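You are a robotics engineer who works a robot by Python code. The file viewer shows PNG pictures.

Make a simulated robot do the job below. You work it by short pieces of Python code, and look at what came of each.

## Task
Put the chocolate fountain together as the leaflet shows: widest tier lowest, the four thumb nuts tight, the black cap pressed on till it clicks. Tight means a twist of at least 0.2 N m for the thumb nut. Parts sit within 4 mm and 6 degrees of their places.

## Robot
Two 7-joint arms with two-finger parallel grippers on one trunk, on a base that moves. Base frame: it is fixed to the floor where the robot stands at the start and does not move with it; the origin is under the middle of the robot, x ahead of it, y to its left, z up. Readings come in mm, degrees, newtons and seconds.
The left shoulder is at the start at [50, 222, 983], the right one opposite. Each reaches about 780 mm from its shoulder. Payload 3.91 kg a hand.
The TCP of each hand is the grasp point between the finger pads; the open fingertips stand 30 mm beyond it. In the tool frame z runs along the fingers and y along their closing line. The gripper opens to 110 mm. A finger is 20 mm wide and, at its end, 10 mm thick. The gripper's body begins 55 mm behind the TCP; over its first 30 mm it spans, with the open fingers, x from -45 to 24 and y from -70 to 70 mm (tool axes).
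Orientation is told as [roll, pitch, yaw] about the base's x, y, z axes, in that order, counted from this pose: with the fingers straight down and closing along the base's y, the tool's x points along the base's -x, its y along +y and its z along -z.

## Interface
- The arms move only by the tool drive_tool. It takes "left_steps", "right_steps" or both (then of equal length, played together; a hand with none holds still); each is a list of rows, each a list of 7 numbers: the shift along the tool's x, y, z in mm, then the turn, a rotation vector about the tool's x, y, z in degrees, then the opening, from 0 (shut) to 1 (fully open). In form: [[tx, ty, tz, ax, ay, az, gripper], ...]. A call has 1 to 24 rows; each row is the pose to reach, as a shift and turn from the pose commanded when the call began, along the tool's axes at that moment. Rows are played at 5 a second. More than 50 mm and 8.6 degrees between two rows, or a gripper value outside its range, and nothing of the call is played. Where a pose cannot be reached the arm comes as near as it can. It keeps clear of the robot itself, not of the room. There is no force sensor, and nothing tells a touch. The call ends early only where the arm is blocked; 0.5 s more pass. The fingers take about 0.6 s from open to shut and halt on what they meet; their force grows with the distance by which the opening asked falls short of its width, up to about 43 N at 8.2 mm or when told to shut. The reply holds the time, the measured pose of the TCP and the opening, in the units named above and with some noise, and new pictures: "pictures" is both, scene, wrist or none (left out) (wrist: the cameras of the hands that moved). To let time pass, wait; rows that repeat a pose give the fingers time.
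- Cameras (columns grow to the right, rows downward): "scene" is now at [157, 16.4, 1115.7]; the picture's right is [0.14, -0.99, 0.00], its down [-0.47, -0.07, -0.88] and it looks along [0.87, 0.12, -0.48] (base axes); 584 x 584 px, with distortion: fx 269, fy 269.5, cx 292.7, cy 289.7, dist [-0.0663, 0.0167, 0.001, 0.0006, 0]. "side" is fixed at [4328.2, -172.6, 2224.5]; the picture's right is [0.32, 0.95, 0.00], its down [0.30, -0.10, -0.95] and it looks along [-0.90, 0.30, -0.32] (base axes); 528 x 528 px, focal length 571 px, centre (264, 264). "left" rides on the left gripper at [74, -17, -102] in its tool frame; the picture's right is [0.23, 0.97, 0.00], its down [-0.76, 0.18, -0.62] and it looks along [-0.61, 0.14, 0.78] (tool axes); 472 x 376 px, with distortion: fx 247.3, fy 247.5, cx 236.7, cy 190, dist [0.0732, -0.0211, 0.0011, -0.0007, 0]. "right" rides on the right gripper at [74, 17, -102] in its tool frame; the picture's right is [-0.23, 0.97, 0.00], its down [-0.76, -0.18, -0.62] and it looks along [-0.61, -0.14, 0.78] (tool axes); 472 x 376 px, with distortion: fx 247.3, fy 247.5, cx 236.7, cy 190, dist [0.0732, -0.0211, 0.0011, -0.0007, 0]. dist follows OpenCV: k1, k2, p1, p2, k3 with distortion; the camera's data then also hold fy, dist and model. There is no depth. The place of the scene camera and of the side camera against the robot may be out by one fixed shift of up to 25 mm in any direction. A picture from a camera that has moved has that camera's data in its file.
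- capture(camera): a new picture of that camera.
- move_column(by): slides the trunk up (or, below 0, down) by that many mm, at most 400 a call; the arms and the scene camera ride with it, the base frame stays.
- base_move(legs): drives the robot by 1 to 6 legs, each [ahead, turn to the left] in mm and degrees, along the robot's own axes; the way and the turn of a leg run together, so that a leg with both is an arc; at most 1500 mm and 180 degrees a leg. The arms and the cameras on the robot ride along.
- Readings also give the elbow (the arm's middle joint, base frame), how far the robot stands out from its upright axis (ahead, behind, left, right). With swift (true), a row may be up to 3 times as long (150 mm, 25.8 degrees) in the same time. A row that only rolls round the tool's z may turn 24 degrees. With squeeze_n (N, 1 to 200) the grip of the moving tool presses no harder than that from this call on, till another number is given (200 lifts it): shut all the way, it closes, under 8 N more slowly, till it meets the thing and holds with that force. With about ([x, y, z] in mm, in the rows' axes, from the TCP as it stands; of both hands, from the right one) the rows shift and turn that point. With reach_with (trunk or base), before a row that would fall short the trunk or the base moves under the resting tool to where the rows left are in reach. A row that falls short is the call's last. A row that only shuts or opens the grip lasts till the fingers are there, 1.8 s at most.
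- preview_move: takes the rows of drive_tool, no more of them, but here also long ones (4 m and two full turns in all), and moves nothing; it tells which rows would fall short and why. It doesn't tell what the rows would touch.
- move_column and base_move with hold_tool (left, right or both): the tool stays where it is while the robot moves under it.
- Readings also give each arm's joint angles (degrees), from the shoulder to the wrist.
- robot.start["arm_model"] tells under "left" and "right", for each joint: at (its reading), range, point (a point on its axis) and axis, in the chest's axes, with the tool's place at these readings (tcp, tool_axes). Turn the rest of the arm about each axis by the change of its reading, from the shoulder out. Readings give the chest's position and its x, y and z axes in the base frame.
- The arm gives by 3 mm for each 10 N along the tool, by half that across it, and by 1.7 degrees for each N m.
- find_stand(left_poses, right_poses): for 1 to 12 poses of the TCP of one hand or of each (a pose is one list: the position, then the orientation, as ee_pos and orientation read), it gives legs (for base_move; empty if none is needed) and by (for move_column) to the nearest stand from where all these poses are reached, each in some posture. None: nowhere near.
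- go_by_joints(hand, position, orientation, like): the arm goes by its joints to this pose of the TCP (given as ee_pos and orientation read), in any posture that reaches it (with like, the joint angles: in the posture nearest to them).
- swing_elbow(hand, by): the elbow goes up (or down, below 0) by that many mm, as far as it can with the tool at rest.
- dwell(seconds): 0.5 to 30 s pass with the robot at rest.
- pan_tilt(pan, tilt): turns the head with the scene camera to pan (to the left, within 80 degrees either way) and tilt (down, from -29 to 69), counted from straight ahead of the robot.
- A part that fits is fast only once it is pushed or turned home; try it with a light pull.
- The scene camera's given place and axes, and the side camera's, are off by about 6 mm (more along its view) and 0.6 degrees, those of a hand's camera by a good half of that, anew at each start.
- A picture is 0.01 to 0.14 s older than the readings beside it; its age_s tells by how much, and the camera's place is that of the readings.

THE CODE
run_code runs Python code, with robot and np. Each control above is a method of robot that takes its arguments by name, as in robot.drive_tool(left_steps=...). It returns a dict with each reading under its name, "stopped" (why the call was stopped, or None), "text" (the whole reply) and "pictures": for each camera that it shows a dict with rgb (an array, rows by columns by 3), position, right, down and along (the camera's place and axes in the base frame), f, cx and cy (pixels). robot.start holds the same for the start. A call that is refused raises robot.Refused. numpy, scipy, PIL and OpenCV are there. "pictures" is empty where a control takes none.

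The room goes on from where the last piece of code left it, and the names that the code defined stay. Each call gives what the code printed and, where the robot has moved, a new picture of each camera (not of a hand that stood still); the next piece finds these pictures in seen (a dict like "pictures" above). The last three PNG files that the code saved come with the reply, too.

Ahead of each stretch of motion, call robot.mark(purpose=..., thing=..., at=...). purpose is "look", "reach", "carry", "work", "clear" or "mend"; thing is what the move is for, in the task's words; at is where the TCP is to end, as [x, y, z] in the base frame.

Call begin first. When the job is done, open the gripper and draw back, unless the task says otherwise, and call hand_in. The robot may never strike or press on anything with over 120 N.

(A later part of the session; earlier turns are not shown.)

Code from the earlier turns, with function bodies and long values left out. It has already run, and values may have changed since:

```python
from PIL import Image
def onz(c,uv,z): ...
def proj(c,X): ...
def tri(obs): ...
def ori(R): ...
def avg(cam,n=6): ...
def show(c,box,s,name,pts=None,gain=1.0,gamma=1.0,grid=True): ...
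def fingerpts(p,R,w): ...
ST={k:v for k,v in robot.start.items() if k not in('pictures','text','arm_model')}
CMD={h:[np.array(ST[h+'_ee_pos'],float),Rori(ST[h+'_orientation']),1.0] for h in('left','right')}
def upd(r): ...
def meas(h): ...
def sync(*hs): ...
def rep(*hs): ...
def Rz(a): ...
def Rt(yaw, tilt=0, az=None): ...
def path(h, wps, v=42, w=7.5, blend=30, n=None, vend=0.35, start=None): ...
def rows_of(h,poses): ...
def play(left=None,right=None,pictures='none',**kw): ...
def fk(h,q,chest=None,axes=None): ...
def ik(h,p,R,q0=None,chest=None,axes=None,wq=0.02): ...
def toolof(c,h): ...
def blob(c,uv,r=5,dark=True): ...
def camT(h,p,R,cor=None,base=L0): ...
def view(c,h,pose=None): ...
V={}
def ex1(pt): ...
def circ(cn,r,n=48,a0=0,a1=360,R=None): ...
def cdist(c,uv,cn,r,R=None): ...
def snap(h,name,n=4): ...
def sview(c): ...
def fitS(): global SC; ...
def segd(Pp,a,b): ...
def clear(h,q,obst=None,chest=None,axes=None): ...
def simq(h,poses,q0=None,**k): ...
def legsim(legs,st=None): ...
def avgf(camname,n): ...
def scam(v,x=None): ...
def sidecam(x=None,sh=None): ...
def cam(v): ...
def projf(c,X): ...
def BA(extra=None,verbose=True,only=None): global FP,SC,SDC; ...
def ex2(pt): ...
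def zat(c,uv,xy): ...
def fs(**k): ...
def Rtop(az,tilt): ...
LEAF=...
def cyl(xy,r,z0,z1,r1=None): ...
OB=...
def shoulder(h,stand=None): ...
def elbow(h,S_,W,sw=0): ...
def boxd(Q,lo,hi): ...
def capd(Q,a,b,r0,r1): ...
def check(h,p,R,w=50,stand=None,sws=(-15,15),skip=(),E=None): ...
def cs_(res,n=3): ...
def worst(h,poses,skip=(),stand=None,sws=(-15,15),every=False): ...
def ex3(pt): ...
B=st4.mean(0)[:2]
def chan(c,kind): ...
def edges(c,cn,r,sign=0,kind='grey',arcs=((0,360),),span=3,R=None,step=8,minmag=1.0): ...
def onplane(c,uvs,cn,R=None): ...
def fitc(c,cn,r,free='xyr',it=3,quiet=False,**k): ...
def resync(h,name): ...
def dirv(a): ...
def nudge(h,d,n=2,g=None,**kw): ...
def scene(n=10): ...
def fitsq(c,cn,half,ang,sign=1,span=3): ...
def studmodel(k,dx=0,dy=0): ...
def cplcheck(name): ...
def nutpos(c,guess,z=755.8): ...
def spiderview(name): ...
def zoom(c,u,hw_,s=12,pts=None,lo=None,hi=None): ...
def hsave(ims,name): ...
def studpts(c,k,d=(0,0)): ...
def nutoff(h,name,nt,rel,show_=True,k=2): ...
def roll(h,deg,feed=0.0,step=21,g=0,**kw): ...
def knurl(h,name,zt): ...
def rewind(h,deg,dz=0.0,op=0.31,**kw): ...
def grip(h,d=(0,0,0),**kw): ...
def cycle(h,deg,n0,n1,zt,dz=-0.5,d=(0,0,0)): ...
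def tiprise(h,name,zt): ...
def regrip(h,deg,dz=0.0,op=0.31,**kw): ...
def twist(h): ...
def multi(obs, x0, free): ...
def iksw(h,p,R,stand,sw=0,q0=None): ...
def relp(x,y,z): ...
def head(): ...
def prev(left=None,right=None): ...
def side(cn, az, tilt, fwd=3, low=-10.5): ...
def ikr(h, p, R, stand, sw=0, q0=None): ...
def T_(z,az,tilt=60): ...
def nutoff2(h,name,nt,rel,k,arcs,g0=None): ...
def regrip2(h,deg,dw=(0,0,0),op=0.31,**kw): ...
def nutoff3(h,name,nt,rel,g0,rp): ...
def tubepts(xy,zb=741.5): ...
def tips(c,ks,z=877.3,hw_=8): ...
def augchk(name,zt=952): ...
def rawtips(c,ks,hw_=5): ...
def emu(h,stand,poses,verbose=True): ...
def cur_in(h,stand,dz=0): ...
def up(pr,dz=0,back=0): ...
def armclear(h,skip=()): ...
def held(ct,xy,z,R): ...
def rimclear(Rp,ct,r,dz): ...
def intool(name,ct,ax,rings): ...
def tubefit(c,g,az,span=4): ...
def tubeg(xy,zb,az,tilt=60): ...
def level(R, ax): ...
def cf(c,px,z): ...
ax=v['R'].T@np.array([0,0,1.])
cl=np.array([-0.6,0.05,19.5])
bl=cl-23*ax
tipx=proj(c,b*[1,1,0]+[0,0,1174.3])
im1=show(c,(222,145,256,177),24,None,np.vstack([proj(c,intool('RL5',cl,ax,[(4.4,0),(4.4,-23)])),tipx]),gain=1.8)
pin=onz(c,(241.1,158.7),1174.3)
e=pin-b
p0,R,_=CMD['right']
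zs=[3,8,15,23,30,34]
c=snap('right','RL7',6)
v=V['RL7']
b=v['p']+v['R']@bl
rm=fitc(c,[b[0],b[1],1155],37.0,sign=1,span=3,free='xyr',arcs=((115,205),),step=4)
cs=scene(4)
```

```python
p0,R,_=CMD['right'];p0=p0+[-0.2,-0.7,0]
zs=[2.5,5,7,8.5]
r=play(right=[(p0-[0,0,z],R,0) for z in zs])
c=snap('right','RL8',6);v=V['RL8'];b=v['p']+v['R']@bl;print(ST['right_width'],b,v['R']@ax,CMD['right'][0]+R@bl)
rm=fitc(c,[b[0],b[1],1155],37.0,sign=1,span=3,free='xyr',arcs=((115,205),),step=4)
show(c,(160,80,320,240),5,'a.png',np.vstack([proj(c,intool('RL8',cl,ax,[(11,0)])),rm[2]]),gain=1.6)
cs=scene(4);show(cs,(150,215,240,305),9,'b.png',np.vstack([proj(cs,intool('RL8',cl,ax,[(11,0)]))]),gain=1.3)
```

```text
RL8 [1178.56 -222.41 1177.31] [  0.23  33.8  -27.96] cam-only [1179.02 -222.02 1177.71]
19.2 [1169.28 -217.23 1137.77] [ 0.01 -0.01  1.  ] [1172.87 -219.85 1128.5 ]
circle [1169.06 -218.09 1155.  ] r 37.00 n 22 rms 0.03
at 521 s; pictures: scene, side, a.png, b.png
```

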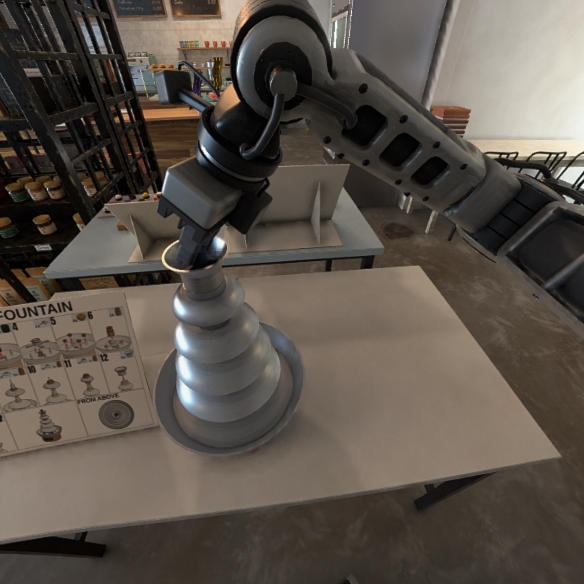

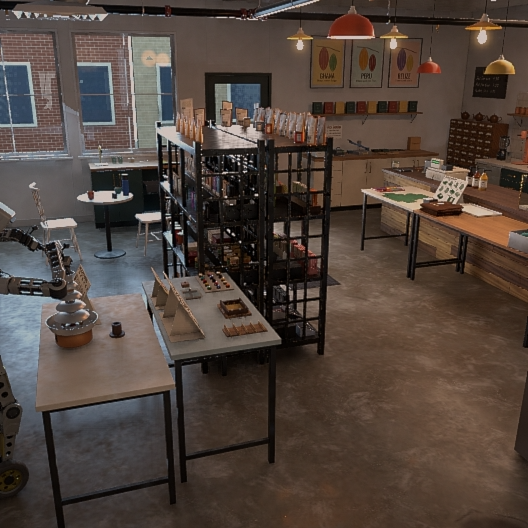

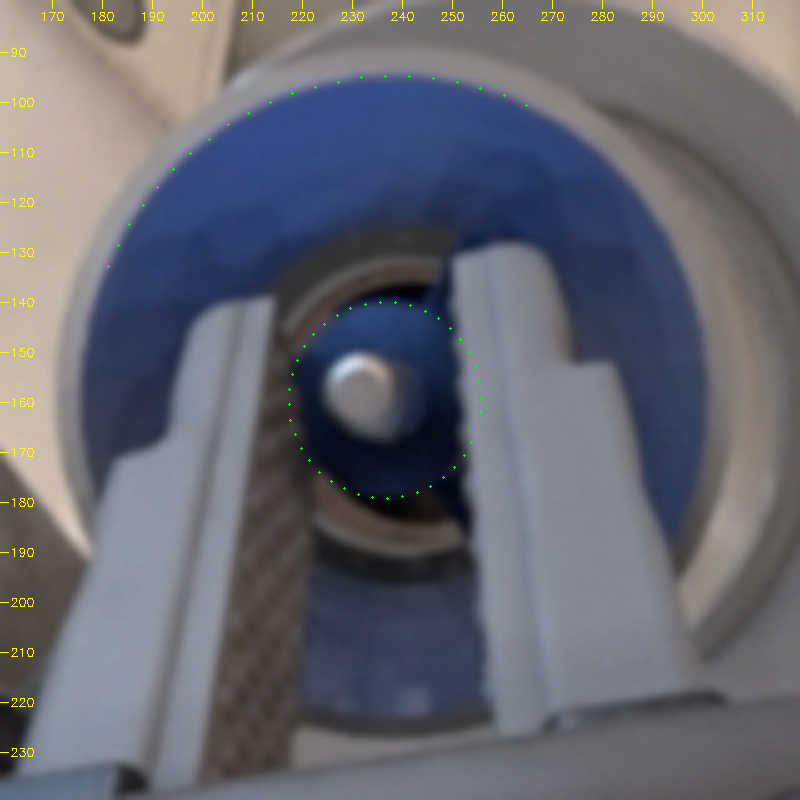

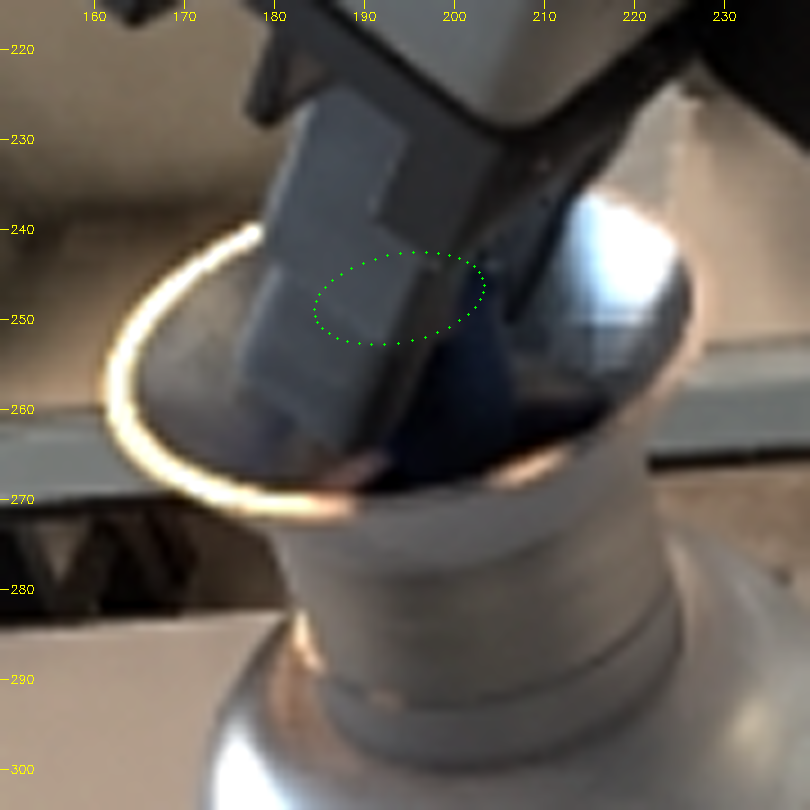

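```python
for z in (758,762,766,770):
    out=[]
    for nm in ('RK1','RK3'):
        cc=cam(V[nm]);k0=fitc(cc,[1461,-310.3,z],18.7,sign=1,span=4,free='xyr',step=8,quiet=True)
        r0=24.2*(V[nm]['p'][2]+125-z)/(V[nm]['p'][2]+125-760)
        x=fitc(cc,k0[0],r0,sign=1,span=2,free='xyr',arcs=((200,460),),step=6,quiet=True,minmag=0.4)
        out.append((x[0].round(1),round(x[1],2),len(x[2]),round(k0[1],2)))
    print(z,out)
show(cam(V['RK3']),(190,115,295,220),8,'a.png',x[2],gain=2.0)
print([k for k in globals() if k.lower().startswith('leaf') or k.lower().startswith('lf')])
import os;print([f for f in os.listdir('.') if f.endswith('png')])
```

```text
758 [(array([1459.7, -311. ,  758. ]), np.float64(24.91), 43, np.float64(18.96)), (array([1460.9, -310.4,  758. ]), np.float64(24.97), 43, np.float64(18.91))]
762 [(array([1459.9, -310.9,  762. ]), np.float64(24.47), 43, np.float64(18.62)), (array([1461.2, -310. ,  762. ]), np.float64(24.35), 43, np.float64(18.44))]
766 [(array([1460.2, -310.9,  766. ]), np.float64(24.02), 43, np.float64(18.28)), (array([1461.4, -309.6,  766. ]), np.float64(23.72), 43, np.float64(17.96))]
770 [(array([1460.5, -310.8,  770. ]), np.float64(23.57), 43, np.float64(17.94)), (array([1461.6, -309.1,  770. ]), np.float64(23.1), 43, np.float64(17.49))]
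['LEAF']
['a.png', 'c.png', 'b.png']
at 521 s; pictures: a.png
```

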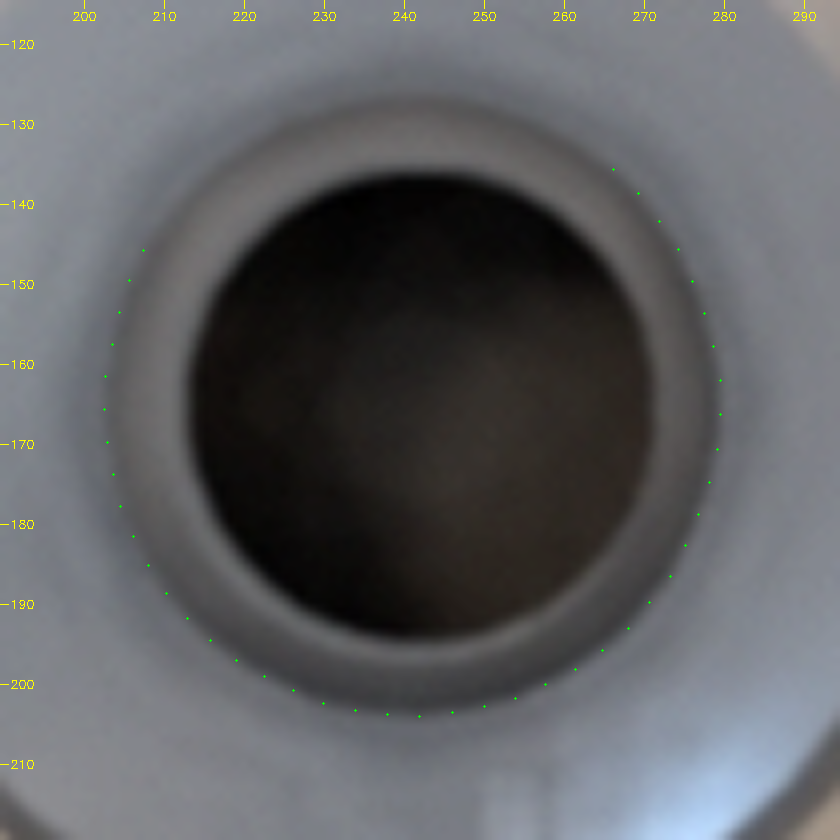

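```python
cs=scene(10)
for z in (1130,1133,1136,1139):
    for r_ in (20.3,24.5):
        u=proj(cs,circ([B[0],B[1],z],r_,72));k=np.argmin(u[:,1]);print(z,r_,'far top',u[k].round(1))
u=proj(cs,circ([B[0],B[1],1155],39,72));print('rim',u[np.argmin(u[:,1])],u[np.argmax(u[:,1])])
show(cs,(170,230,230,280),15,'a.png',gain=1.8,gamma=0.8)
cL=avg('left',6)[0]
Image.fromarray(cL['rgb']).resize((944,752),Image.BICUBIC).save('b.png')
print(type(LEAF),np.shape(LEAF) if not isinstance(LEAF,dict) else LEAF.keys())
for k in V:
    if k.startswith('S_') or k in('L0','L1','L2','L3','R0','R1'): print(k,[x for x in V[k].keys()],V[k].get('p'))
```

```text
1130 20.3 far top [202.9 259. ]
1130 24.5 far top [203.6 257.2]
1133 20.3 far top [202.4 257.1]
1133 24.5 far top [203.1 255.3]
1136 20.3 far top [201.9 255.3]
1136 24.5 far top [202.6 253.4]
1139 20.3 far top [201.4 253.3]
1139 24.5 far top [202.1 251.5]
rim [204.52 235.15] [186.01 271.9 ]
<class 'numpy.ndarray'> (1377, 3)
L0 ['h', 'p', 'R', 'rgb'] [495.15 168.66 930.15]
R0 ['h', 'p', 'R', 'rgb'] [ 479.3  -202.    975.65]
L1 ['h', 'p', 'R', 'rgb'] [618.78 104.83 860.65]
L2 ['h', 'p', 'R', 'rgb'] [623.06 101.92 780.03]
L3 ['h', 'p', 'R', 'rgb'] [622.48 102.21 780.78]
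R1 ['h', 'p', 'R', 'rgb'] [549.19 -16.9  827.13]
S_B ['position', 'right', 'down', 'along', 'f', 'cx', 'cy', 'fy', 'dist', 'model', 'age_s', 'rgb', 'f32', 'head'] None
S_A ['position', 'right', 'down', 'along', 'f', 'cx', 'cy', 'fy', 'dist', 'model', 'age_s', 'rgb', 'f32', 'head'] None
S_2 ['position', 'right', 'down', 'along', 'f', 'cx', 'cy', 'fy', 'dist', 'model', 'age_s', 'rgb', 'f32', 'head'] None
S_3 ['position', 'right', 'down', 'along', 'f', 'cx', 'cy', 'fy', 'dist', 'model', 'age_s', 'rgb', 'f32', 'head'] None
S_4 ['position', 'right', 'down', 'along', 'f', 'cx', 'cy', 'fy', 'dist', 'model', 'age_s', 'rgb', 'f32', 'head'] None
S_5 ['position', 'right', 'down', 'along', 'f', 'cx', 'cy', 'fy', 'dist', 'model', 'age_s', 'rgb', 'f32', 'head'] None
S_6 ['position', 'right', 'down', 'along', 'f', 'cx', 'cy', 'fy', 'dist', 'model', 'age_s', 'rgb', 'f32', 'head'] None
S_7 ['position', 'right', 'down', 'along', 'f', 'cx', 'cy', 'fy', 'dist', 'model', 'age_s', 'rgb', 'f32', 'head'] None
S_8 ['position', 'right', 'down', 'along', 'f', 'cx', 'cy', 'fy', 'dist', 'model', 'age_s', 'rgb', 'f32', 'head'] None
S_9 ['position', 'right', 'down', 'along', 'f', 'cx', 'cy', 'fy', 'dist', 'model', 'age_s', 'rgb', 'f32', 'head'] None
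S_10 ['position', 'right', 'down', 'along', 'f', 'cx', 'cy', 'fy', 'dist', 'model', 'age_s', 'rgb', 'f32', 'head'] None
S_11 ['position', 'right', 'down', 'along', 'f', 'cx', 'cy', 'fy', 'dist', 'model', 'age_s', 'rgb', 'f32', 'head'] None
at 521 s; pictures: a.png, b.png
```

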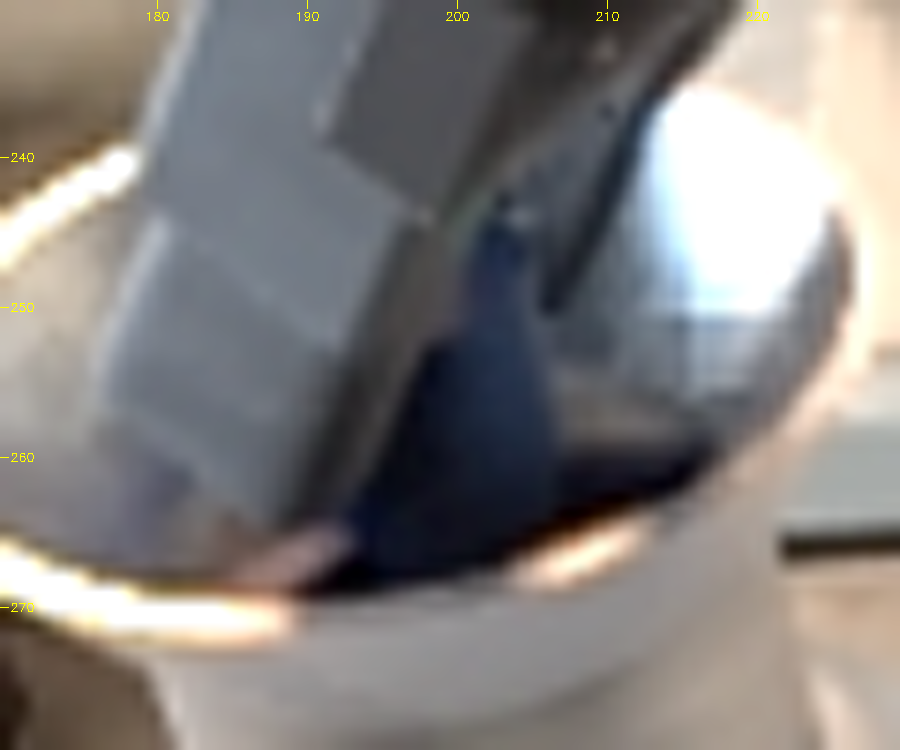

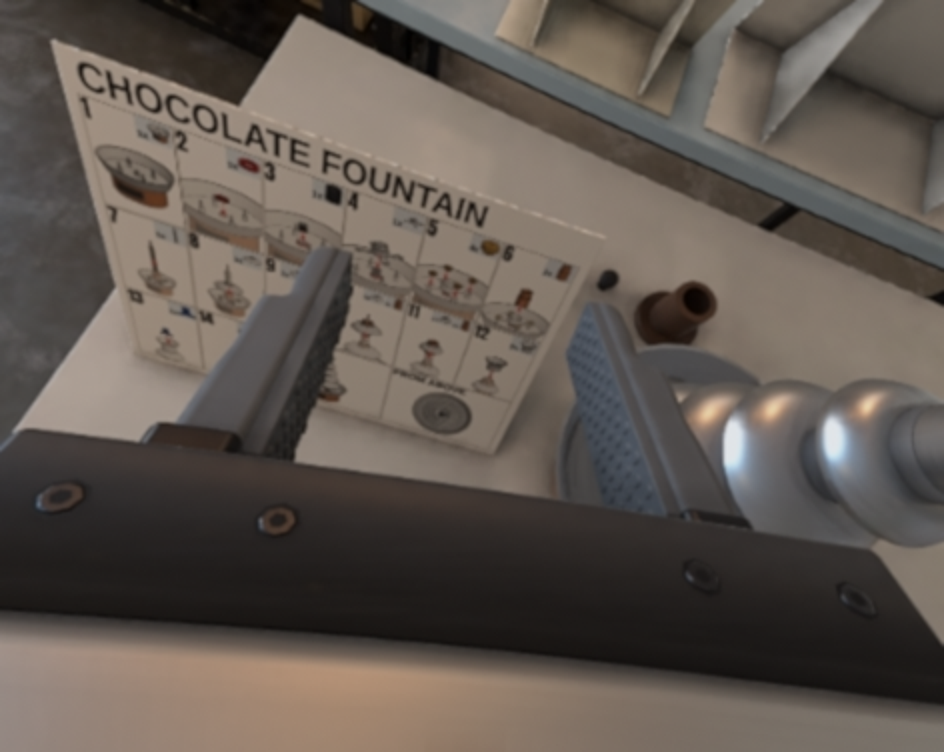

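```python
print(OB['holder'].min(0),OB['holder'].max(0),OB['cap'].min(0),OB['cap'].max(0))
cap=np.array([1060.5,38.4,767.])
bx,by,hd=ST['robot x, y, heading'];print(bx,by,hd,ST['chest position'])
res=[]
for H in (135,140,145,150,155,160):
  cxy=np.array([bx,by])+4.9*dirv(H-90)[:2]
  for cz in (1000,1060,1120,1180):
    for az in (140,155,170,185):
      for tilt in (10,16,22):
        p_,R_=side(cap,az,tilt,-6,-11)
        d,pi,s=check('right',p_,R_,45,(cxy[0],cxy[1],H,cz),sws=(-10,25),skip=('cap',))
        so=[kv for kv in s if not kv[0].startswith('holder') and kv[0]!='table'];ho=[kv[1] for kv in s if kv[0].startswith('holder')][0]
        if d<548: res.append((min(so[0][1],2.5*ho),H,cz,az,tilt,round(d),round(pi),so[0][0],round(so[0][1]),round(ho)))
res.sort(reverse=True)
for x in res[:25]: print(x[1:])
```

```text
[1113.  -22.  741.] [1203.   68.  816.] [1050.16   27.57  741.  ] [1071.5    49.23  768.  ]
1258.6 -665.2 108.1 [1262.4, -665.0, 1240.4]
(155, 1060, 170, 16, 513, 72, 'tier2:fore', 25, 15)
(155, 1120, 155, 16, 516, 64, 'bowl:body', 24, 13)
(155, 1120, 170, 16, 527, 66, 'tier4:upper', 24, 15)
(150, 1060, 170, 16, 525, 72, 'tier2:fore', 23, 15)
(160, 1120, 155, 16, 505, 65, 'tier4:upper', 23, 13)
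(150, 1120, 155, 16, 528, 64, 'tier3:fore', 22, 13)
(160, 1060, 170, 16, 502, 72, 'tier3:upper', 22, 15)
(155, 1060, 155, 16, 502, 71, 'tier2:fore', 22, 13)
(150, 1120, 170, 16, 539, 66, 'tier3:fore', 22, 15)
(160, 1060, 155, 16, 491, 71, 'tier2:fore', 22, 13)
(150, 1060, 185, 16, 538, 75, 'tier2:fore', 21, 14)
(155, 1060, 185, 16, 526, 75, 'tier3:upper', 21, 14)
(150, 1060, 155, 16, 514, 70, 'tier2:fore', 21, 13)
(155, 1120, 140, 16, 508, 64, 'tier2:fore', 20, 12)
(160, 1120, 140, 16, 497, 65, 'tier2:fore', 20, 12)
(160, 1120, 170, 16, 517, 66, 'tier4:upper', 19, 15)
(150, 1000, 155, 16, 507, 76, 'bowl:upper', 19, 13)
(150, 1120, 140, 16, 521, 64, 'tier3:fore', 18, 12)
(150, 1000, 170, 16, 518, 78, 'bowl:upper', 18, 15)
(145, 1060, 170, 16, 539, 72, 'tier2:fore', 18, 15)
(155, 1000, 155, 16, 494, 77, 'bowl:upper', 18, 13)
(145, 1000, 170, 16, 533, 77, 'tier2:fore', 17, 15)
(155, 1000, 170, 16, 506, 78, 'bowl:upper', 17, 15)
(155, 1060, 140, 16, 494, 71, 'tier2:fore', 17, 12)
(145, 1060, 155, 16, 529, 70, 'tier2:fore', 17, 13)
at 521 s; pictures: none, as the robot has not moved
```

```python
res=[]
for H in (165,172,180,186):
 for L in (60,110,160,210):
  bxy=np.array([bx,by])-L*dirv(H)[:2]
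  if bxy[1]>-652: continue
  cxy=bxy+4.9*dirv(H-90)[:2]
  for cz in (1040,1100,1150):
    for az in (135,150,165):
      for tilt in (14,18):
        p_,R_=side(cap,az,tilt,-6,-11)
        d,pi,s=check('right',p_,R_,45,(cxy[0],cxy[1],H,cz),sws=(-15,25),skip=('cap',))
        so=[kv for kv in s if not kv[0].startswith('holder') and kv[0]!='table' and ('fore' in kv[0] or 'upper' in kv[0])];ho=[kv[1] for kv in s if kv[0].startswith('holder')][0]
        if d<548: res.append((so[0][1],H,L,bxy.round(0),cz,az,tilt,round(d),round(pi),so[0][0],round(so[0][1]),round(ho)))
res.sort(reverse=True,key=lambda x:x[0])
for x in res[:20]: print(x[1:])
print(ST['stands out'])
```

```text
(180, 160, array([1419., -665.]), 1040, 165, 18, 526, 73, 'tier2:fore', 28, 12)
(180, 160, array([1419., -665.]), 1100, 165, 18, 538, 67, 'tier2:fore', 27, 12)
(180, 110, array([1369., -665.]), 1040, 165, 18, 505, 74, 'tier2:fore', 25, 12)
(186, 110, array([1368., -654.]), 1150, 165, 18, 519, 63, 'tier3:fore', 24, 12)
(180, 110, array([1369., -665.]), 1100, 165, 18, 517, 68, 'tier2:fore', 24, 12)
(186, 110, array([1368., -654.]), 1100, 165, 18, 504, 68, 'tier2:fore', 24, 12)
(180, 160, array([1419., -665.]), 1040, 150, 18, 516, 72, 'tier2:fore', 23, 10)
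(180, 110, array([1369., -665.]), 1150, 165, 18, 532, 62, 'tier3:fore', 22, 12)
(180, 160, array([1419., -665.]), 1100, 150, 18, 528, 66, 'tier2:fore', 22, 10)
(186, 110, array([1368., -654.]), 1040, 165, 18, 491, 75, 'tier2:upper', 22, 12)
(180, 160, array([1419., -665.]), 1150, 150, 18, 542, 60, 'tier3:fore', 21, 10)
(186, 110, array([1368., -654.]), 1150, 150, 18, 508, 62, 'tier2:fore', 21, 10)
(180, 210, array([1469., -665.]), 1040, 150, 18, 542, 71, 'tier2:fore', 21, 10)
(180, 110, array([1369., -665.]), 1150, 150, 18, 521, 61, 'tier3:fore', 20, 10)
(172, 60, array([1318., -674.]), 1040, 165, 18, 501, 74, 'tier2:fore', 20, 12)
(180, 110, array([1369., -665.]), 1040, 150, 18, 493, 73, 'tier2:fore', 20, 10)
(180, 160, array([1419., -665.]), 1100, 165, 14, 547, 70, 'tier2:fore', 20, 18)
(186, 110, array([1368., -654.]), 1040, 150, 18, 479, 74, 'tier2:fore', 20, 10)
(172, 110, array([1368., -681.]), 1040, 165, 18, 527, 73, 'tier2:fore', 20, 12)
(172, 110, array([1368., -681.]), 1100, 165, 18, 539, 67, 'tier2:fore', 19, 12)
[477.0, 293.0, 559.0, 447.0]
at 521 s; pictures: none, as the robot has not moved
```

```python
for H,cz in ((150,1080),(156,1080),(156,1130),(162,1100)):
  cxy=np.array([bx,by])+4.9*dirv(H-90)[:2];stn=(cxy[0],cxy[1],H,cz)
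  for az,tilt in ((165,16),(185,16),(200,16)):
    p_,R_=side(cap,az,tilt,-6,-11);o=[]
    for sw in (-40,-25,-10,5,20,35,50):
        d,pi,s=check('right',p_,R_,45,stn,sws=(sw,),skip=('cap','holder'));k,vv=[kv for kv in s if 'fore' in kv[0] or 'upper' in kv[0]][0];o.append('%d'%vv)
    print(H,cz,az,tilt,'d',round(d),o,ikr('right',p_,R_,stn,5,[70,60,-70,60,-100,70,20])[0],cs_(check('right',p_,R_,45,stn,skip=('cap',)),2))
    p_,R_=side([B[0],B[1],1215],az,tilt,-6,-11);st2=(cxy[0],cxy[1],H,1238)
    print('     top',[ikr('right',p_,R_,st2,sw,[90,30,-60,110,-100,90,20])[:3] for sw in (-10,20)])
```

```text
150 1080 165 16 d 525 ['-9', '7', '23', '32', '32', '24', '12'] [ 71.  64. -83.  61. -86.  62. -21.] d525 pitch71 holder:body 15 tier2:fore 18
     top [(array([ 170.,   87., -128.,  127.,  -68.,  106.,   29.]), 296, 0.0), (array([ 170.,   87., -128.,  127.,  -68.,  106.,   29.]), 296, 0.1)]
150 1080 185 16 d 542 ['-10', '6', '19', '22', '25', '15', '2'] [ 72.  62. -84.  53. -79.  66. -48.] d542 pitch75 holder:body 14 tier2:fore 17
     top [(array([ 170.,   89., -129.,  124.,  -65.,  106.,    7.]), 310, 0.0), (array([ 170.,   89., -129.,  124.,  -65.,  106.,    7.]), 310, 0.1)]
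150 1080 200 16 d 556 ['-22', '-3', '4', '7', '10', '2', '-10'] [ 73.  58. -85.  45. -75.  71. -68.] d556 pitch78 tier3:upper 3 tier2:upper 9
     top [(array([ 170.,   88., -131.,  121.,  -62.,  106.,   -9.]), 322, 0.0), (array([ 170.,   88., -131.,  121.,  -62.,  106.,   -9.]), 322, 0.1)]
156 1080 165 16 d 510 ['-18', '8', '25', '30', '32', '20', '9'] [ 59.  75. -71.  67. -87.  62. -20.] d510 pitch72 holder:body 15 tier2:fore 20
     top [(array([ 61., 110., -23., 130., -62.,  97.,  22.]), 284, 0.0), (array([ 42., 135., -21., 130., -48.,  75.,   6.]), 284, 0.0)]
156 1080 185 16 d 528 ['-13', '6', '17', '21', '24', '12', '0'] [ 63.  72. -74.  60. -80.  66. -46.] d528 pitch75 holder:body 14 tier3:upper 17
     top [(array([ 62., 110., -26., 127., -58.,  96.,  -1.]), 298, 0.0), (array([ 42., 135., -23., 127., -44.,  75., -18.]), 298, 0.0)]
156 1080 200 16 d 542 ['-22', '-2', '5', '9', '13', '2', '-9'] [ 66.  69. -77.  53. -76.  70. -66.] d542 pitch79 tier3:upper 4 tier2:upper 11
     top [(array([ 61., 110., -27., 124., -55.,  97., -17.]), 310, 0.0), (array([ 40., 133., -23., 124., -41.,  77., -35.]), 310, 0.0)]
156 1130 165 16 d 524 ['-14', '8', '24', '30', '26', '20', '3'] [ 49.  70. -64.  62. -89.  57. -22.] d524 pitch67 holder:body 15 tier2:fore 22
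     top [(array([ 61., 110., -23., 130., -62.,  97.,  22.]), 284, 0.0), (array([ 42., 135., -21., 130., -48.,  75.,   6.]), 284, 0.0)]
156 1130 185 16 d 540 ['-13', '4', '14', '21', '15', '10', '0'] [ 53.  68. -68.  54. -81.  62. -50.] d540 pitch70 tier3:upper 11 holder:body 14
     top [(array([ 62., 110., -26., 127., -58.,  96.,  -1.]), 298, 0.0), (array([ 42., 135., -23., 127., -44.,  75., -18.]), 298, 0.0)]
156 1130 200 16 d 554 ['-18', '-9', '1', '7', '2', '-3', '-7'] [ 57.  64. -71.  46. -77.  66. -70.] d554 pitch74 tier3:upper -2 tier4:upper 4
     top [(array([ 61., 110., -27., 124., -55.,  97., -17.]), 310, 0.0), (array([ 40., 133., -23., 124., -41.,  77., -35.]), 310, 0.0)]
162 1100 165 16 d 503 ['-12', '5', '19', '26', '21', '13', '1'] [ 19.  80. -32.  70. -89.  60. -21.] d503 pitch70 holder:body 15 tier3:upper 18
     top [(array([ 71., 121., -33., 132., -59.,  97.,  18.]), 276, 0.0), (array([ 51., 145., -31., 132., -46.,  74.,   1.]), 276, 0.0)]
162 1100 185 16 d 521 ['-18', '4', '10', '17', '13', '5', '-1'] [ 30.  79. -42.  63. -81.  64. -47.] d521 pitch74 tier3:upper 8 holder:body 14
     top [(array([ 72., 122., -36., 129., -55.,  96.,  -4.]), 290, 0.0), (array([ 50., 144., -33., 129., -41.,  76., -23.]), 290, 0.0)]
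162 1100 200 16 d 535 ['-26', '-7', '0', '7', '3', '-4', '-11'] [ 40.  77. -52.  56. -77.  68. -66.] d535 pitch77 tier3:upper -3 tier4:upper 6
     top [(array([ 71., 121., -37., 126., -53.,  98., -20.]), 302, 0.0), (array([ 48., 142., -34., 126., -39.,  78., -39.]), 302, 0.0)]
at 521 s; pictures: none, as the robot has not moved
```

```python
def swing(h,S_,W,E):
    return min(range(-180,180,2),key=lambda s:np.linalg.norm(elbow(h,S_,W,s)[0]-E))
def simseq(seq,q,h='right',skip=('cap',)):
    for tag,stn,p_,R_,g in seq:
        q,e,J=ik(h,p_,R_,q,np.array([stn[0],stn[1],stn[3]]),Rz(stn[2]))
        S_=shoulder(h,stn);W=p_-190*R_[:,2];E=J[3]
        d,pi,s=check(h,p_,R_,g*110,stn,skip=skip,E=E)
        print(tag,p_.round(0),q.round(0),'e%.0f'%e,'sw',swing(h,S_,W,E),E.round(0),cs_((d,pi,s),2))
    return q
OB['blueT']=cyl(B,11,1138,1161)
p0,R,_=CMD['right'];v=V['RL8'];pm=v['p']
rel=[(p0+[0,0,9],R,0.29)]
P1=(np.array([1340,-40,1140.]),Rtop(152,22),0.4)
q1=path('right',[(p0+[8,-4,9+52],R,0.29),([1290,-190,1225],Rtop(152,30),0.35),P1],v=44,blend=30,start=rel[0])
def stnd(H,cz): 
    cxy=np.array([bx,by])+4.9*dirv(H-90)[:2];return (cxy[0],cxy[1],H,cz)
HC,CZ=153,1090
seq=[('a',stnd(108.1,1240),*x) for x in q1]+[('t',stnd(H,1240),*P1) for H in np.linspace(108.1,HC,6)[1:]]
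P2=(P1[0]-[0,0,1240-CZ],P1[1],0.4)
gP=side(cap,160,16,-6,-11);preP=(gP[0]+[6,0,62],gP[1],0.42)
q2=path('right',[([1210,45,925],Rtop(158,17),0.42),([1110,42,885],gP[1],0.42),preP],v=42,blend=35,start=P2)
seq+=[('b',stnd(HC,CZ),*x) for x in [P2]+q2+[(gP[0],gP[1],0.4)]]
q=simseq(seq,np.array(ST['right_joint angles']))
```

```text
a [1186. -227. 1202.] [  82.   34.  -55.  115. -102.   93.   31.] e0 sw -24 [1525. -257. 1214.] d349 pitch92 auger2:fing 12 blueT:fing 13
a [1204. -223. 1228.] [ 84.  36. -52. 114. -98.  95.  29.] e0 sw -26 [1534. -259. 1227.] d354 pitch95 auger2:fing 31 blueT:fing 39
a [1244. -208. 1227.] [ 83.  42. -50. 114. -94.  96.  24.] e0 sw -26 [1567. -270. 1223.] d352 pitch96 crownT:fing 44 auger2:fing 48
a [1282. -192. 1224.] [ 81.  48. -47. 113. -92.  97.  17.] e0 sw -28 [1596. -283. 1220.] d357 pitch96 crownT:fing 62 auger2:fing 80
a [1300. -161. 1208.] [ 79.  50. -48. 108. -92.  96.  10.] e0 sw -28 [1604. -288. 1214.] d378 pitch96 crownT:fing 72 blueT:fing 97
a [1312. -125. 1188.] [ 78.  49. -50. 100. -95.  95.   3.] e0 sw -28 [1602. -287. 1209.] d406 pitch95 crownT:fing 93 tube4:fing 117
a [1323.  -90. 1168.] [ 77.  48. -52.  92. -97.  94.  -5.] e0 sw -26 [1595. -284. 1206.] d437 pitch94 crownT:fing 119 tier4:fing 130
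a [1335.  -54. 1148.] [ 78.  46. -54.  82. -99.  93. -13.] e0 sw -26 [1583. -278. 1204.] d470 pitch93 crownT:body 138 tier4:fing 152
a [1340.  -40. 1140.] [ 78.  44. -54.  77. -99.  93. -16.] e0 sw -26 [1576. -275. 1204.] d483 pitch92 crownT:body 147 tier4:fing 163
t [1340.  -40. 1140.] [ 73.  60. -51.  87. -95.  92. -12.] e0 sw -24 [1590. -263. 1205.] d452 pitch91 crownT:body 147 tier4:fing 163
t [1340.  -40. 1140.] [ 68.  78. -50.  95. -89.  87. -11.] e0 sw -16 [1602. -261. 1224.] d425 pitch87 crownT:body 147 tier4:fing 163
t [1340.  -40. 1140.] [ 68.  98. -56. 101. -80.  80. -12.] e0 sw -6 [1606. -271. 1259.] d403 pitch80 crownT:body 147 tier4:fing 163
t [1340.  -40. 1140.] [ 71. 115. -65. 105. -74.  75. -16.] e0 sw 0 [1595. -286. 1283.] d390 pitch76 crownT:body 147 tier4:fing 163
t [1340.  -40. 1140.] [ 76. 130. -72. 106. -71.  74. -22.] e0 sw 2 [1577. -302. 1288.] d384 pitch76 crownT:body 147 tier4:fing 163
b [1340.  -40.  990.] [ 76. 130. -72. 106. -71.  74. -22.] e0 sw 2 [1577. -302. 1138.] d384 pitch76 bowl:fing 103 tier3:body 119
b [1321.  -28.  980.] [ 75. 125. -72. 104. -73.  73. -20.] e0 sw 4 [1565. -281. 1137.] d392 pitch75 bowl:fing 93 tier3:body 112
b [1289.   -7.  965.] [ 73. 118. -72.  99. -75.  73. -19.] e0 sw 4 [1542. -249. 1132.] d410 pitch74 bowl:fing 81 tier3:body 108
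b [1257.   14.  949.] [ 71. 109. -71.  93. -78.  73. -19.] e0 sw 4 [1514. -219. 1123.] d431 pitch74 bowl:fing 77 tier2:body 107
b [1226.   35.  933.] [ 70. 101. -70.  86. -81.  74. -19.] e0 sw 2 [1482. -192. 1110.] d455 pitch75 bowl:fing 80 holder:fing 91
b [1191.   44.  917.] [ 70.  94. -70.  81. -83.  74. -18.] e0 sw 0 [1452. -174. 1097.] d470 pitch75 holder:fing 70 bowl:fing 78
b [1152.   43.  902.] [ 70.  88. -70.  79. -86.  74. -16.] e0 sw 0 [1424. -162. 1086.] d478 pitch74 holder:fing 55 bowl:body 68
b [1115.   42.  886.] [ 70.  81. -71.  75. -89.  73. -14.] e0 sw -2 [1393. -152. 1074.] d489 pitch73 holder:fing 45 bowl:body 54
b [1083.   38.  861.] [ 69.  75. -72.  72. -91.  71. -12.] e0 sw -2 [1366. -147. 1063.] d499 pitch71 bowl:body 38 holder:fing 51
b [1071.   37.  850.] [ 69.  73. -72.  70. -91.  70. -12.] e0 sw -2 [1356. -146. 1058.] d503 pitch70 bowl:body 36 tier3:fore 46
b [1065.   37.  788.] [ 62.  69. -74.  65. -91.  61. -14.] e0 sw 4 [1340. -147. 1037.] d516 pitch61 holder:body 14 bowl:body 25
at 521 s; pictures: none, as the robot has not moved
```

```python
robot.mark(purpose='clear',thing='blue bush',at=[float(x) for x in p0+[8,-4,61]])
r=play(right=[(p0+[0,0,8],R,0),(p0+[0,0,8.5],R,0.28)])
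print(ST['right_width'],ST['right_ee_pos'])
qq=path('right',[(p0+[0,0,35],R,0.28),(p0+[22,-10,68],R,0.33)],v=26,blend=12)
r=play(right=qq)
c=snap('right','RL9',8);v=V['RL9']
rm=fitc(c,[B[0],B[1],1155],37.0,sign=1,span=4,free='xyr',arcs=((115,205),(300,350)),step=4)
show(c,(170,50,320,200),6,'a.png',rm[2],gain=1.6)
cs=scene(10);csL=cs;show(cs,(150,215,240,305),9,'b.png',gain=1.4)
```

```text
30.3 [1179.5, -222.7, 1175.0]
RL9 [1199.86 -231.48 1233.85] [ -0.27  33.04 -28.17] cam-only [1199.11 -231.66 1233.4 ]
circle [1168.31 -217.94 1155.  ] r 36.50 n 28 rms 0.58
at 523 s; pictures: scene, right, side, a.png, b.png
```

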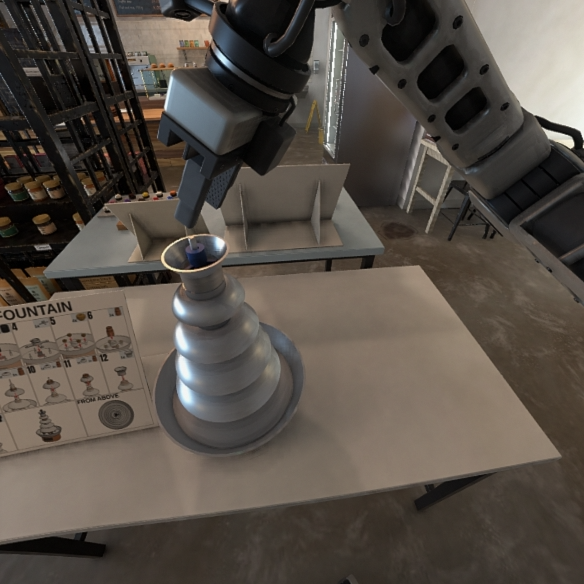

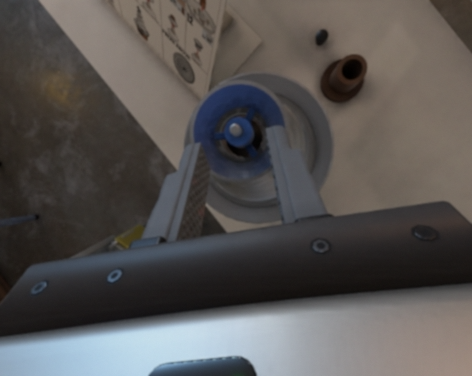

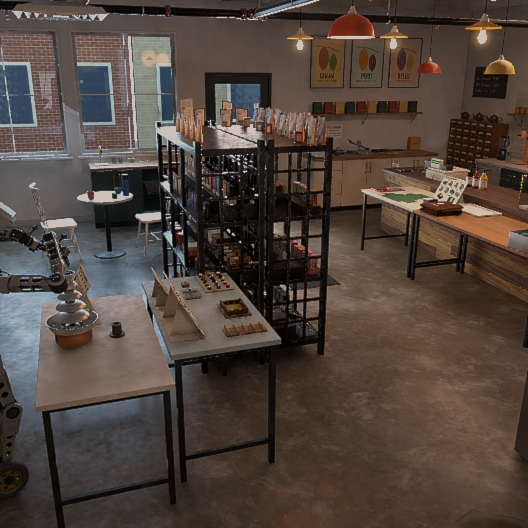

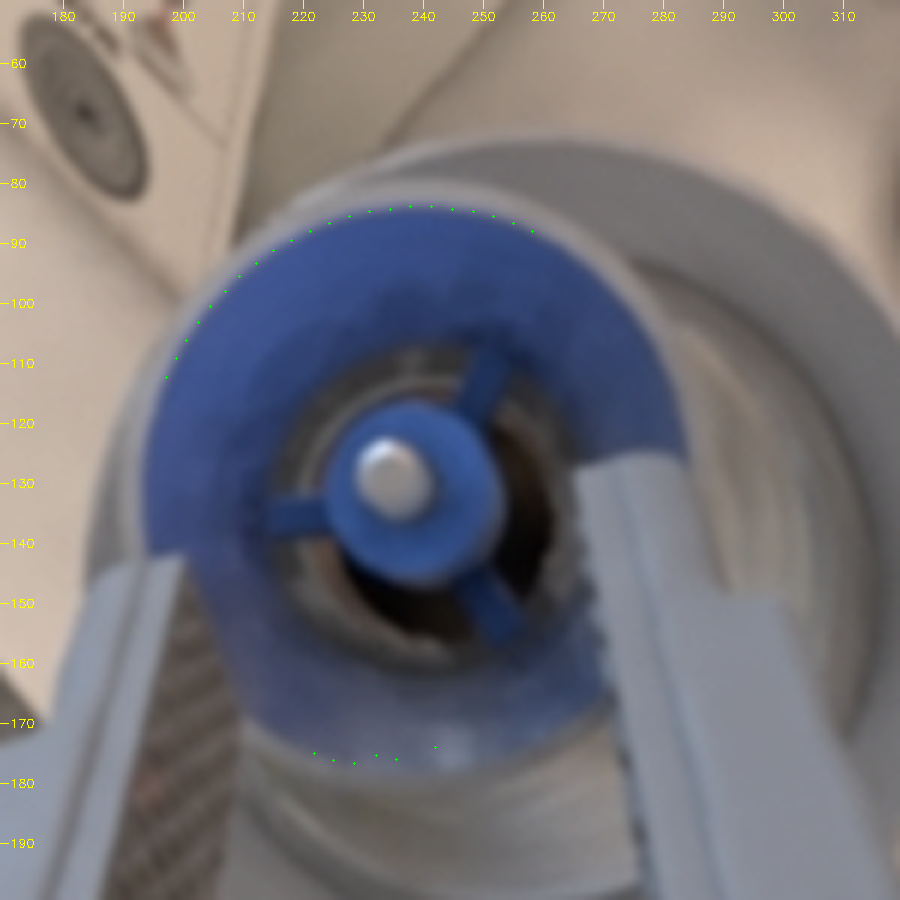

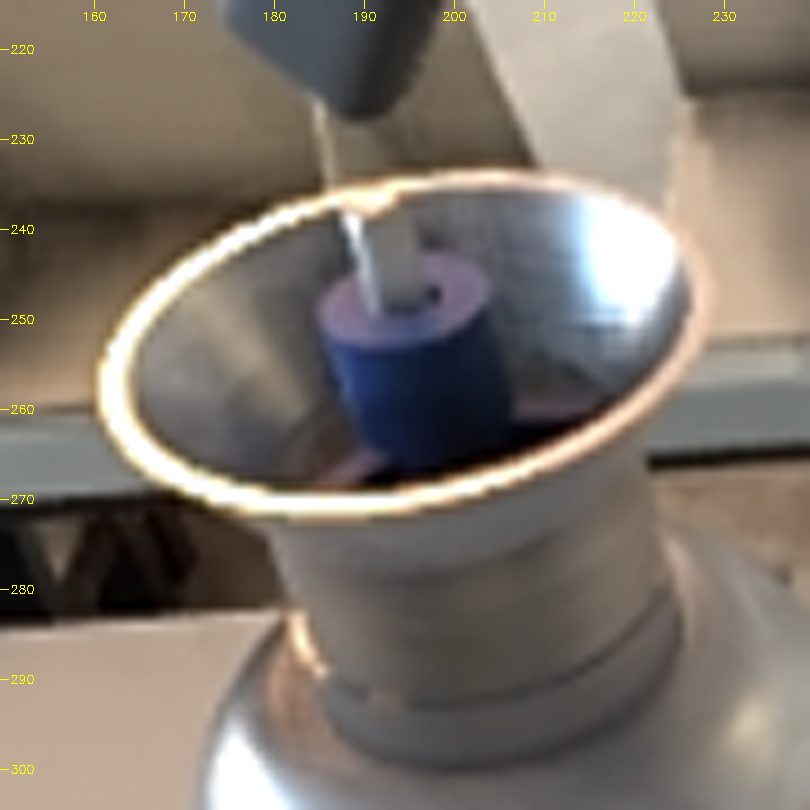

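```python
top=fitc(cs,[B[0],B[1],1160],11,sign=0,span=2,free='z',arcs=((0,360),),step=15)
rimS=fitc(cs,[B[0],B[1],1155],39.7,sign=-1,span=2,free='xz',arcs=((180,420),),step=8)
p3=tri([(cs,(194.5,247.7)),(c,(238.2,131.3))]) if False else None
pts=[proj(cs,circ([B[0]+.3,B[1],z],24.5,50)) for z in (1136,)]+[proj(cs,circ([B[0]+.3,B[1],1159.5],11,24))]
arm=lambda a,z:np.array([[B[0],B[1],z]])+np.array([[rr] for rr in(12,15,18,21,23.2)])*dirv(a)
for a in (-6,114,234): pts+= [proj(cs,arm(a,1159.5-23)),proj(cs,arm(a,1159.5-18))]
show(cs,(170,230,230,280),15,'a.png',np.vstack(pts),gain=2.2,gamma=0.8)
show(cs,(170,230,230,280),15,'b.png',gain=2.2,gamma=0.8)
```

```text
circle [1169.22 -218.15 1160.32] r 11.00 n 21 rms 0.93
circle [1170.34 -218.15 1155.77] r 39.70 n 29 rms 0.59
at 523 s; pictures: a.png, b.png
```

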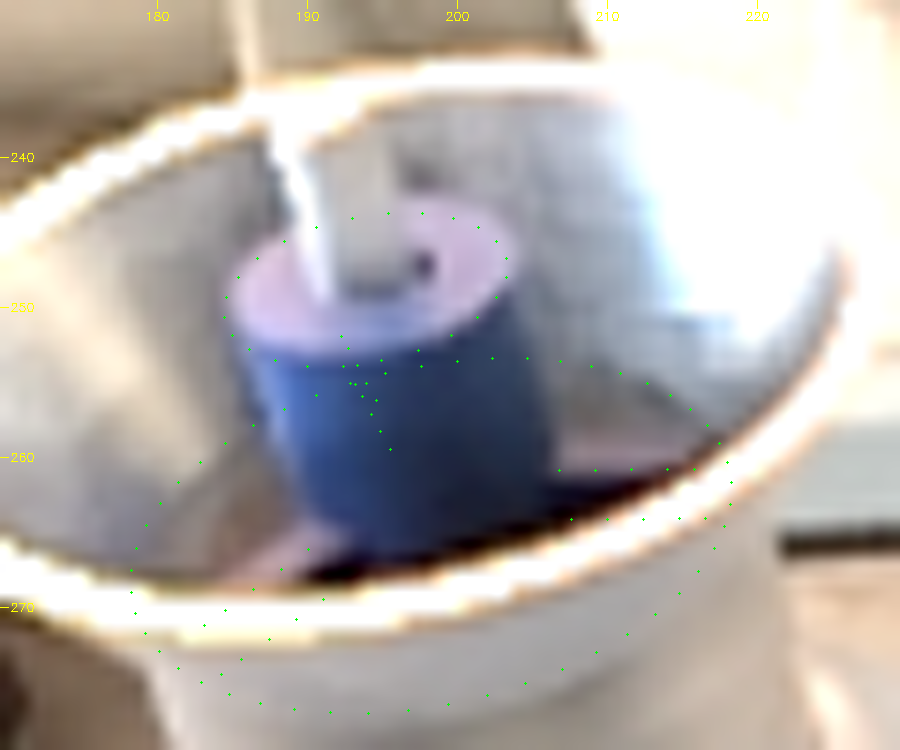

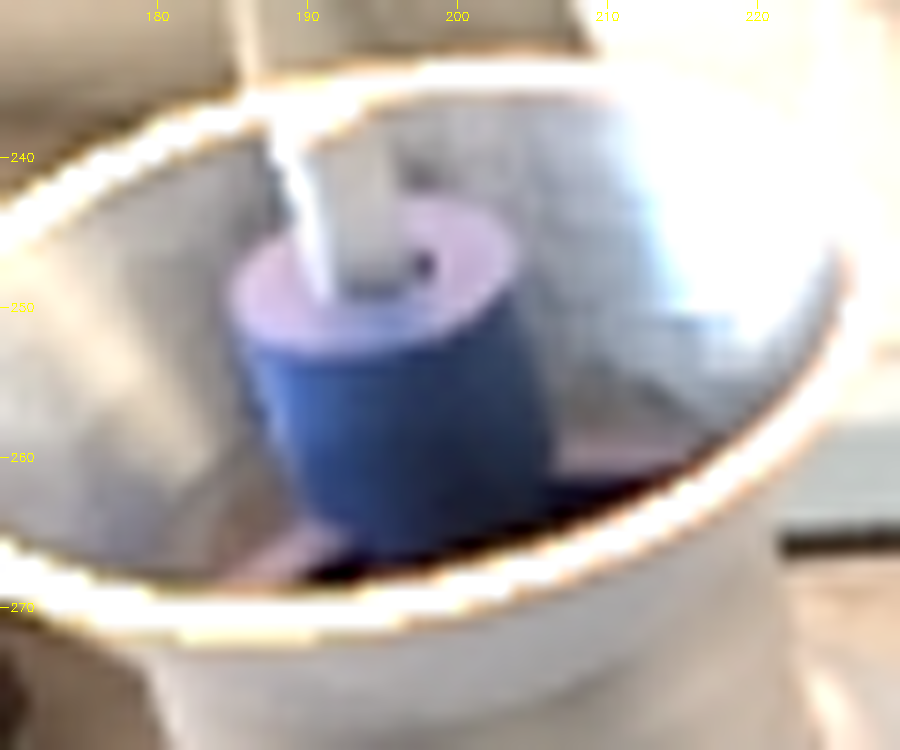

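```python
resync('right','RL9')
q1=path('right',[([1290,-185,1220],Rtop(152,29),0.37),P1],v=46,blend=40)
worst('right',q1,sws=(-35,0));t=prev(right=q1)['text'];print(t)
print(ST['left_ee_pos'],ST['left_elbow'])
if 'every row' in t:
    robot.mark(purpose='reach',thing='black cap',at=[float(x) for x in gP[0]])
    r=play(right=q1);armclear('right')
    r=upd(robot.base_move(legs=[[0,45]],hold_tool='right'));print(r['text']);armclear('right')
```

```text
d 352..484 pitch 103 | auger2:fing 41@0 crownT:fing 44@0 blueT:fing 49@0 tube4:fing 76@0 tier4:fing 89@0
PREVIEW every row is in reach
every row is in reach
[903.0, -319.8, 1222.4] [740.0, -671.3, 1279.8]
elbow [1579.3 -278.5 1205.8] d482 pitch92 crownT:body 147 tier4:fing 163 blueT:body 173 tube4:body 174 forearm-table 399
time: 532.5
left_ee_pos: [764.5, -670.8, 1223.0]
left_orientation: [-0.1, 54.8, -32.3]
left_width: 66.0
left_joint angles: [107.2, 72.2, -85.0, 136.7, 61.0, -74.0, -115.9]
left_elbow: [894.8, -1034.2, 1269.4]
right_ee_pos: [1346.3, -44.0, 1142.5]
right_orientation: [0.1, 22.1, -28.4]
right_width: 43.4
right_joint angles: [67.5, 132.0, -69.1, 106.0, -66.0, 69.2, -23.9]
right_elbow: [1577.7, -313.2, 1317.7]
trunk travel left (down, up): [-480.0, 2.0]
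robot x, y, heading: [1259.7, -660.9, 152.9]
stands out: [472.0, 293.0, 559.0, 645.0]
chest position: [1262.4, -663.6, 1239.4]
chest axes: [[-0.8884, 0.4592, -0.0001], [-0.4592, -0.8884, 0.0001], [0.0, 0.0001, 1.0]]
head pan, tilt: [-25.0, 42.0]
elbow [1577.7 -313.2 1317.7] d384 pitch70 crownT:body 150 tier4:fing 165 blueT:body 176 tube4:body 177 forearm-table 511
at 533 s; pictures: scene, right, left, side
```

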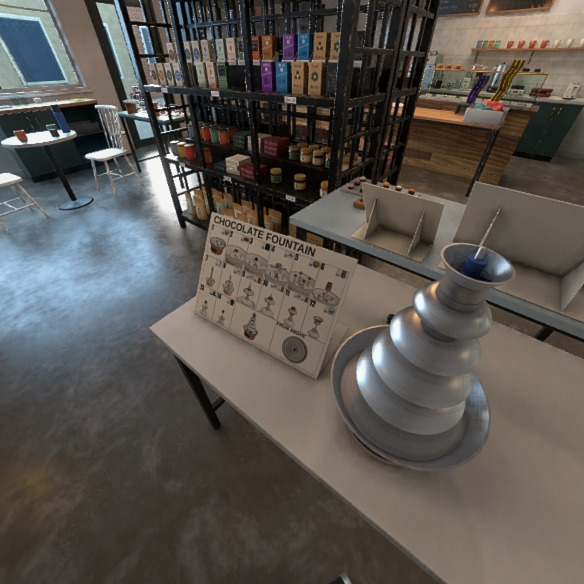

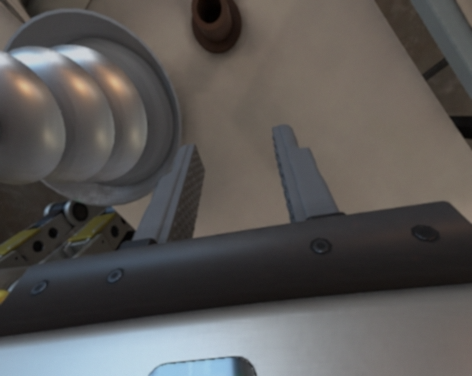

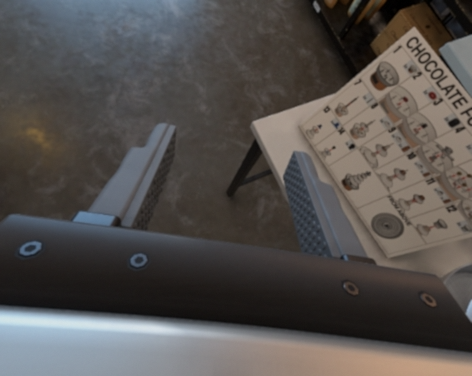

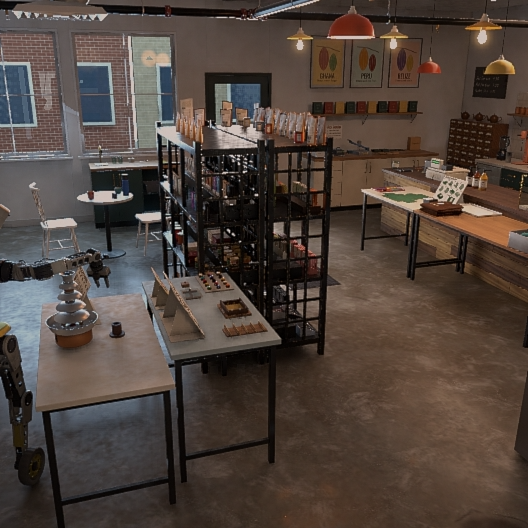

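```python
c=snap('right','RP0');resync('right','RP0');cs=scene(6)
rings=[(1155,40),(1080.5,51),(1017.5,65),(956.5,80),(896,94),(880,147)]
show(c,(0,0,300,240),3,'a.png',np.vstack([proj(c,circ([B[0],B[1],z],r_,60)) for z,r_ in rings]+[proj(c,circ([1159,21,815],25,30))]),gain=1.5)
show(cs,(320,190,540,480),3,'b.png',np.vstack([proj(cs,circ([B[0],B[1],z],r_,60)) for z,r_ in rings]+[proj(cs,np.array([B[0],B[1],1174.3])),proj(cs,cap)]),gain=1.3)
bw=fitc(c,[B[0],B[1],880],147,sign=1,span=5,free='xy',arcs=((20,130),),step=4)
```

```text
RP0 [1346.36  -43.09 1142.43] [  0.07  22.08 -28.37] cam-only [1346.41  -42.18 1142.37]
circle [1165.94 -212.6   880.  ] r 147.00 n 12 rms 2.44
at 533 s; pictures: a.png, b.png
```

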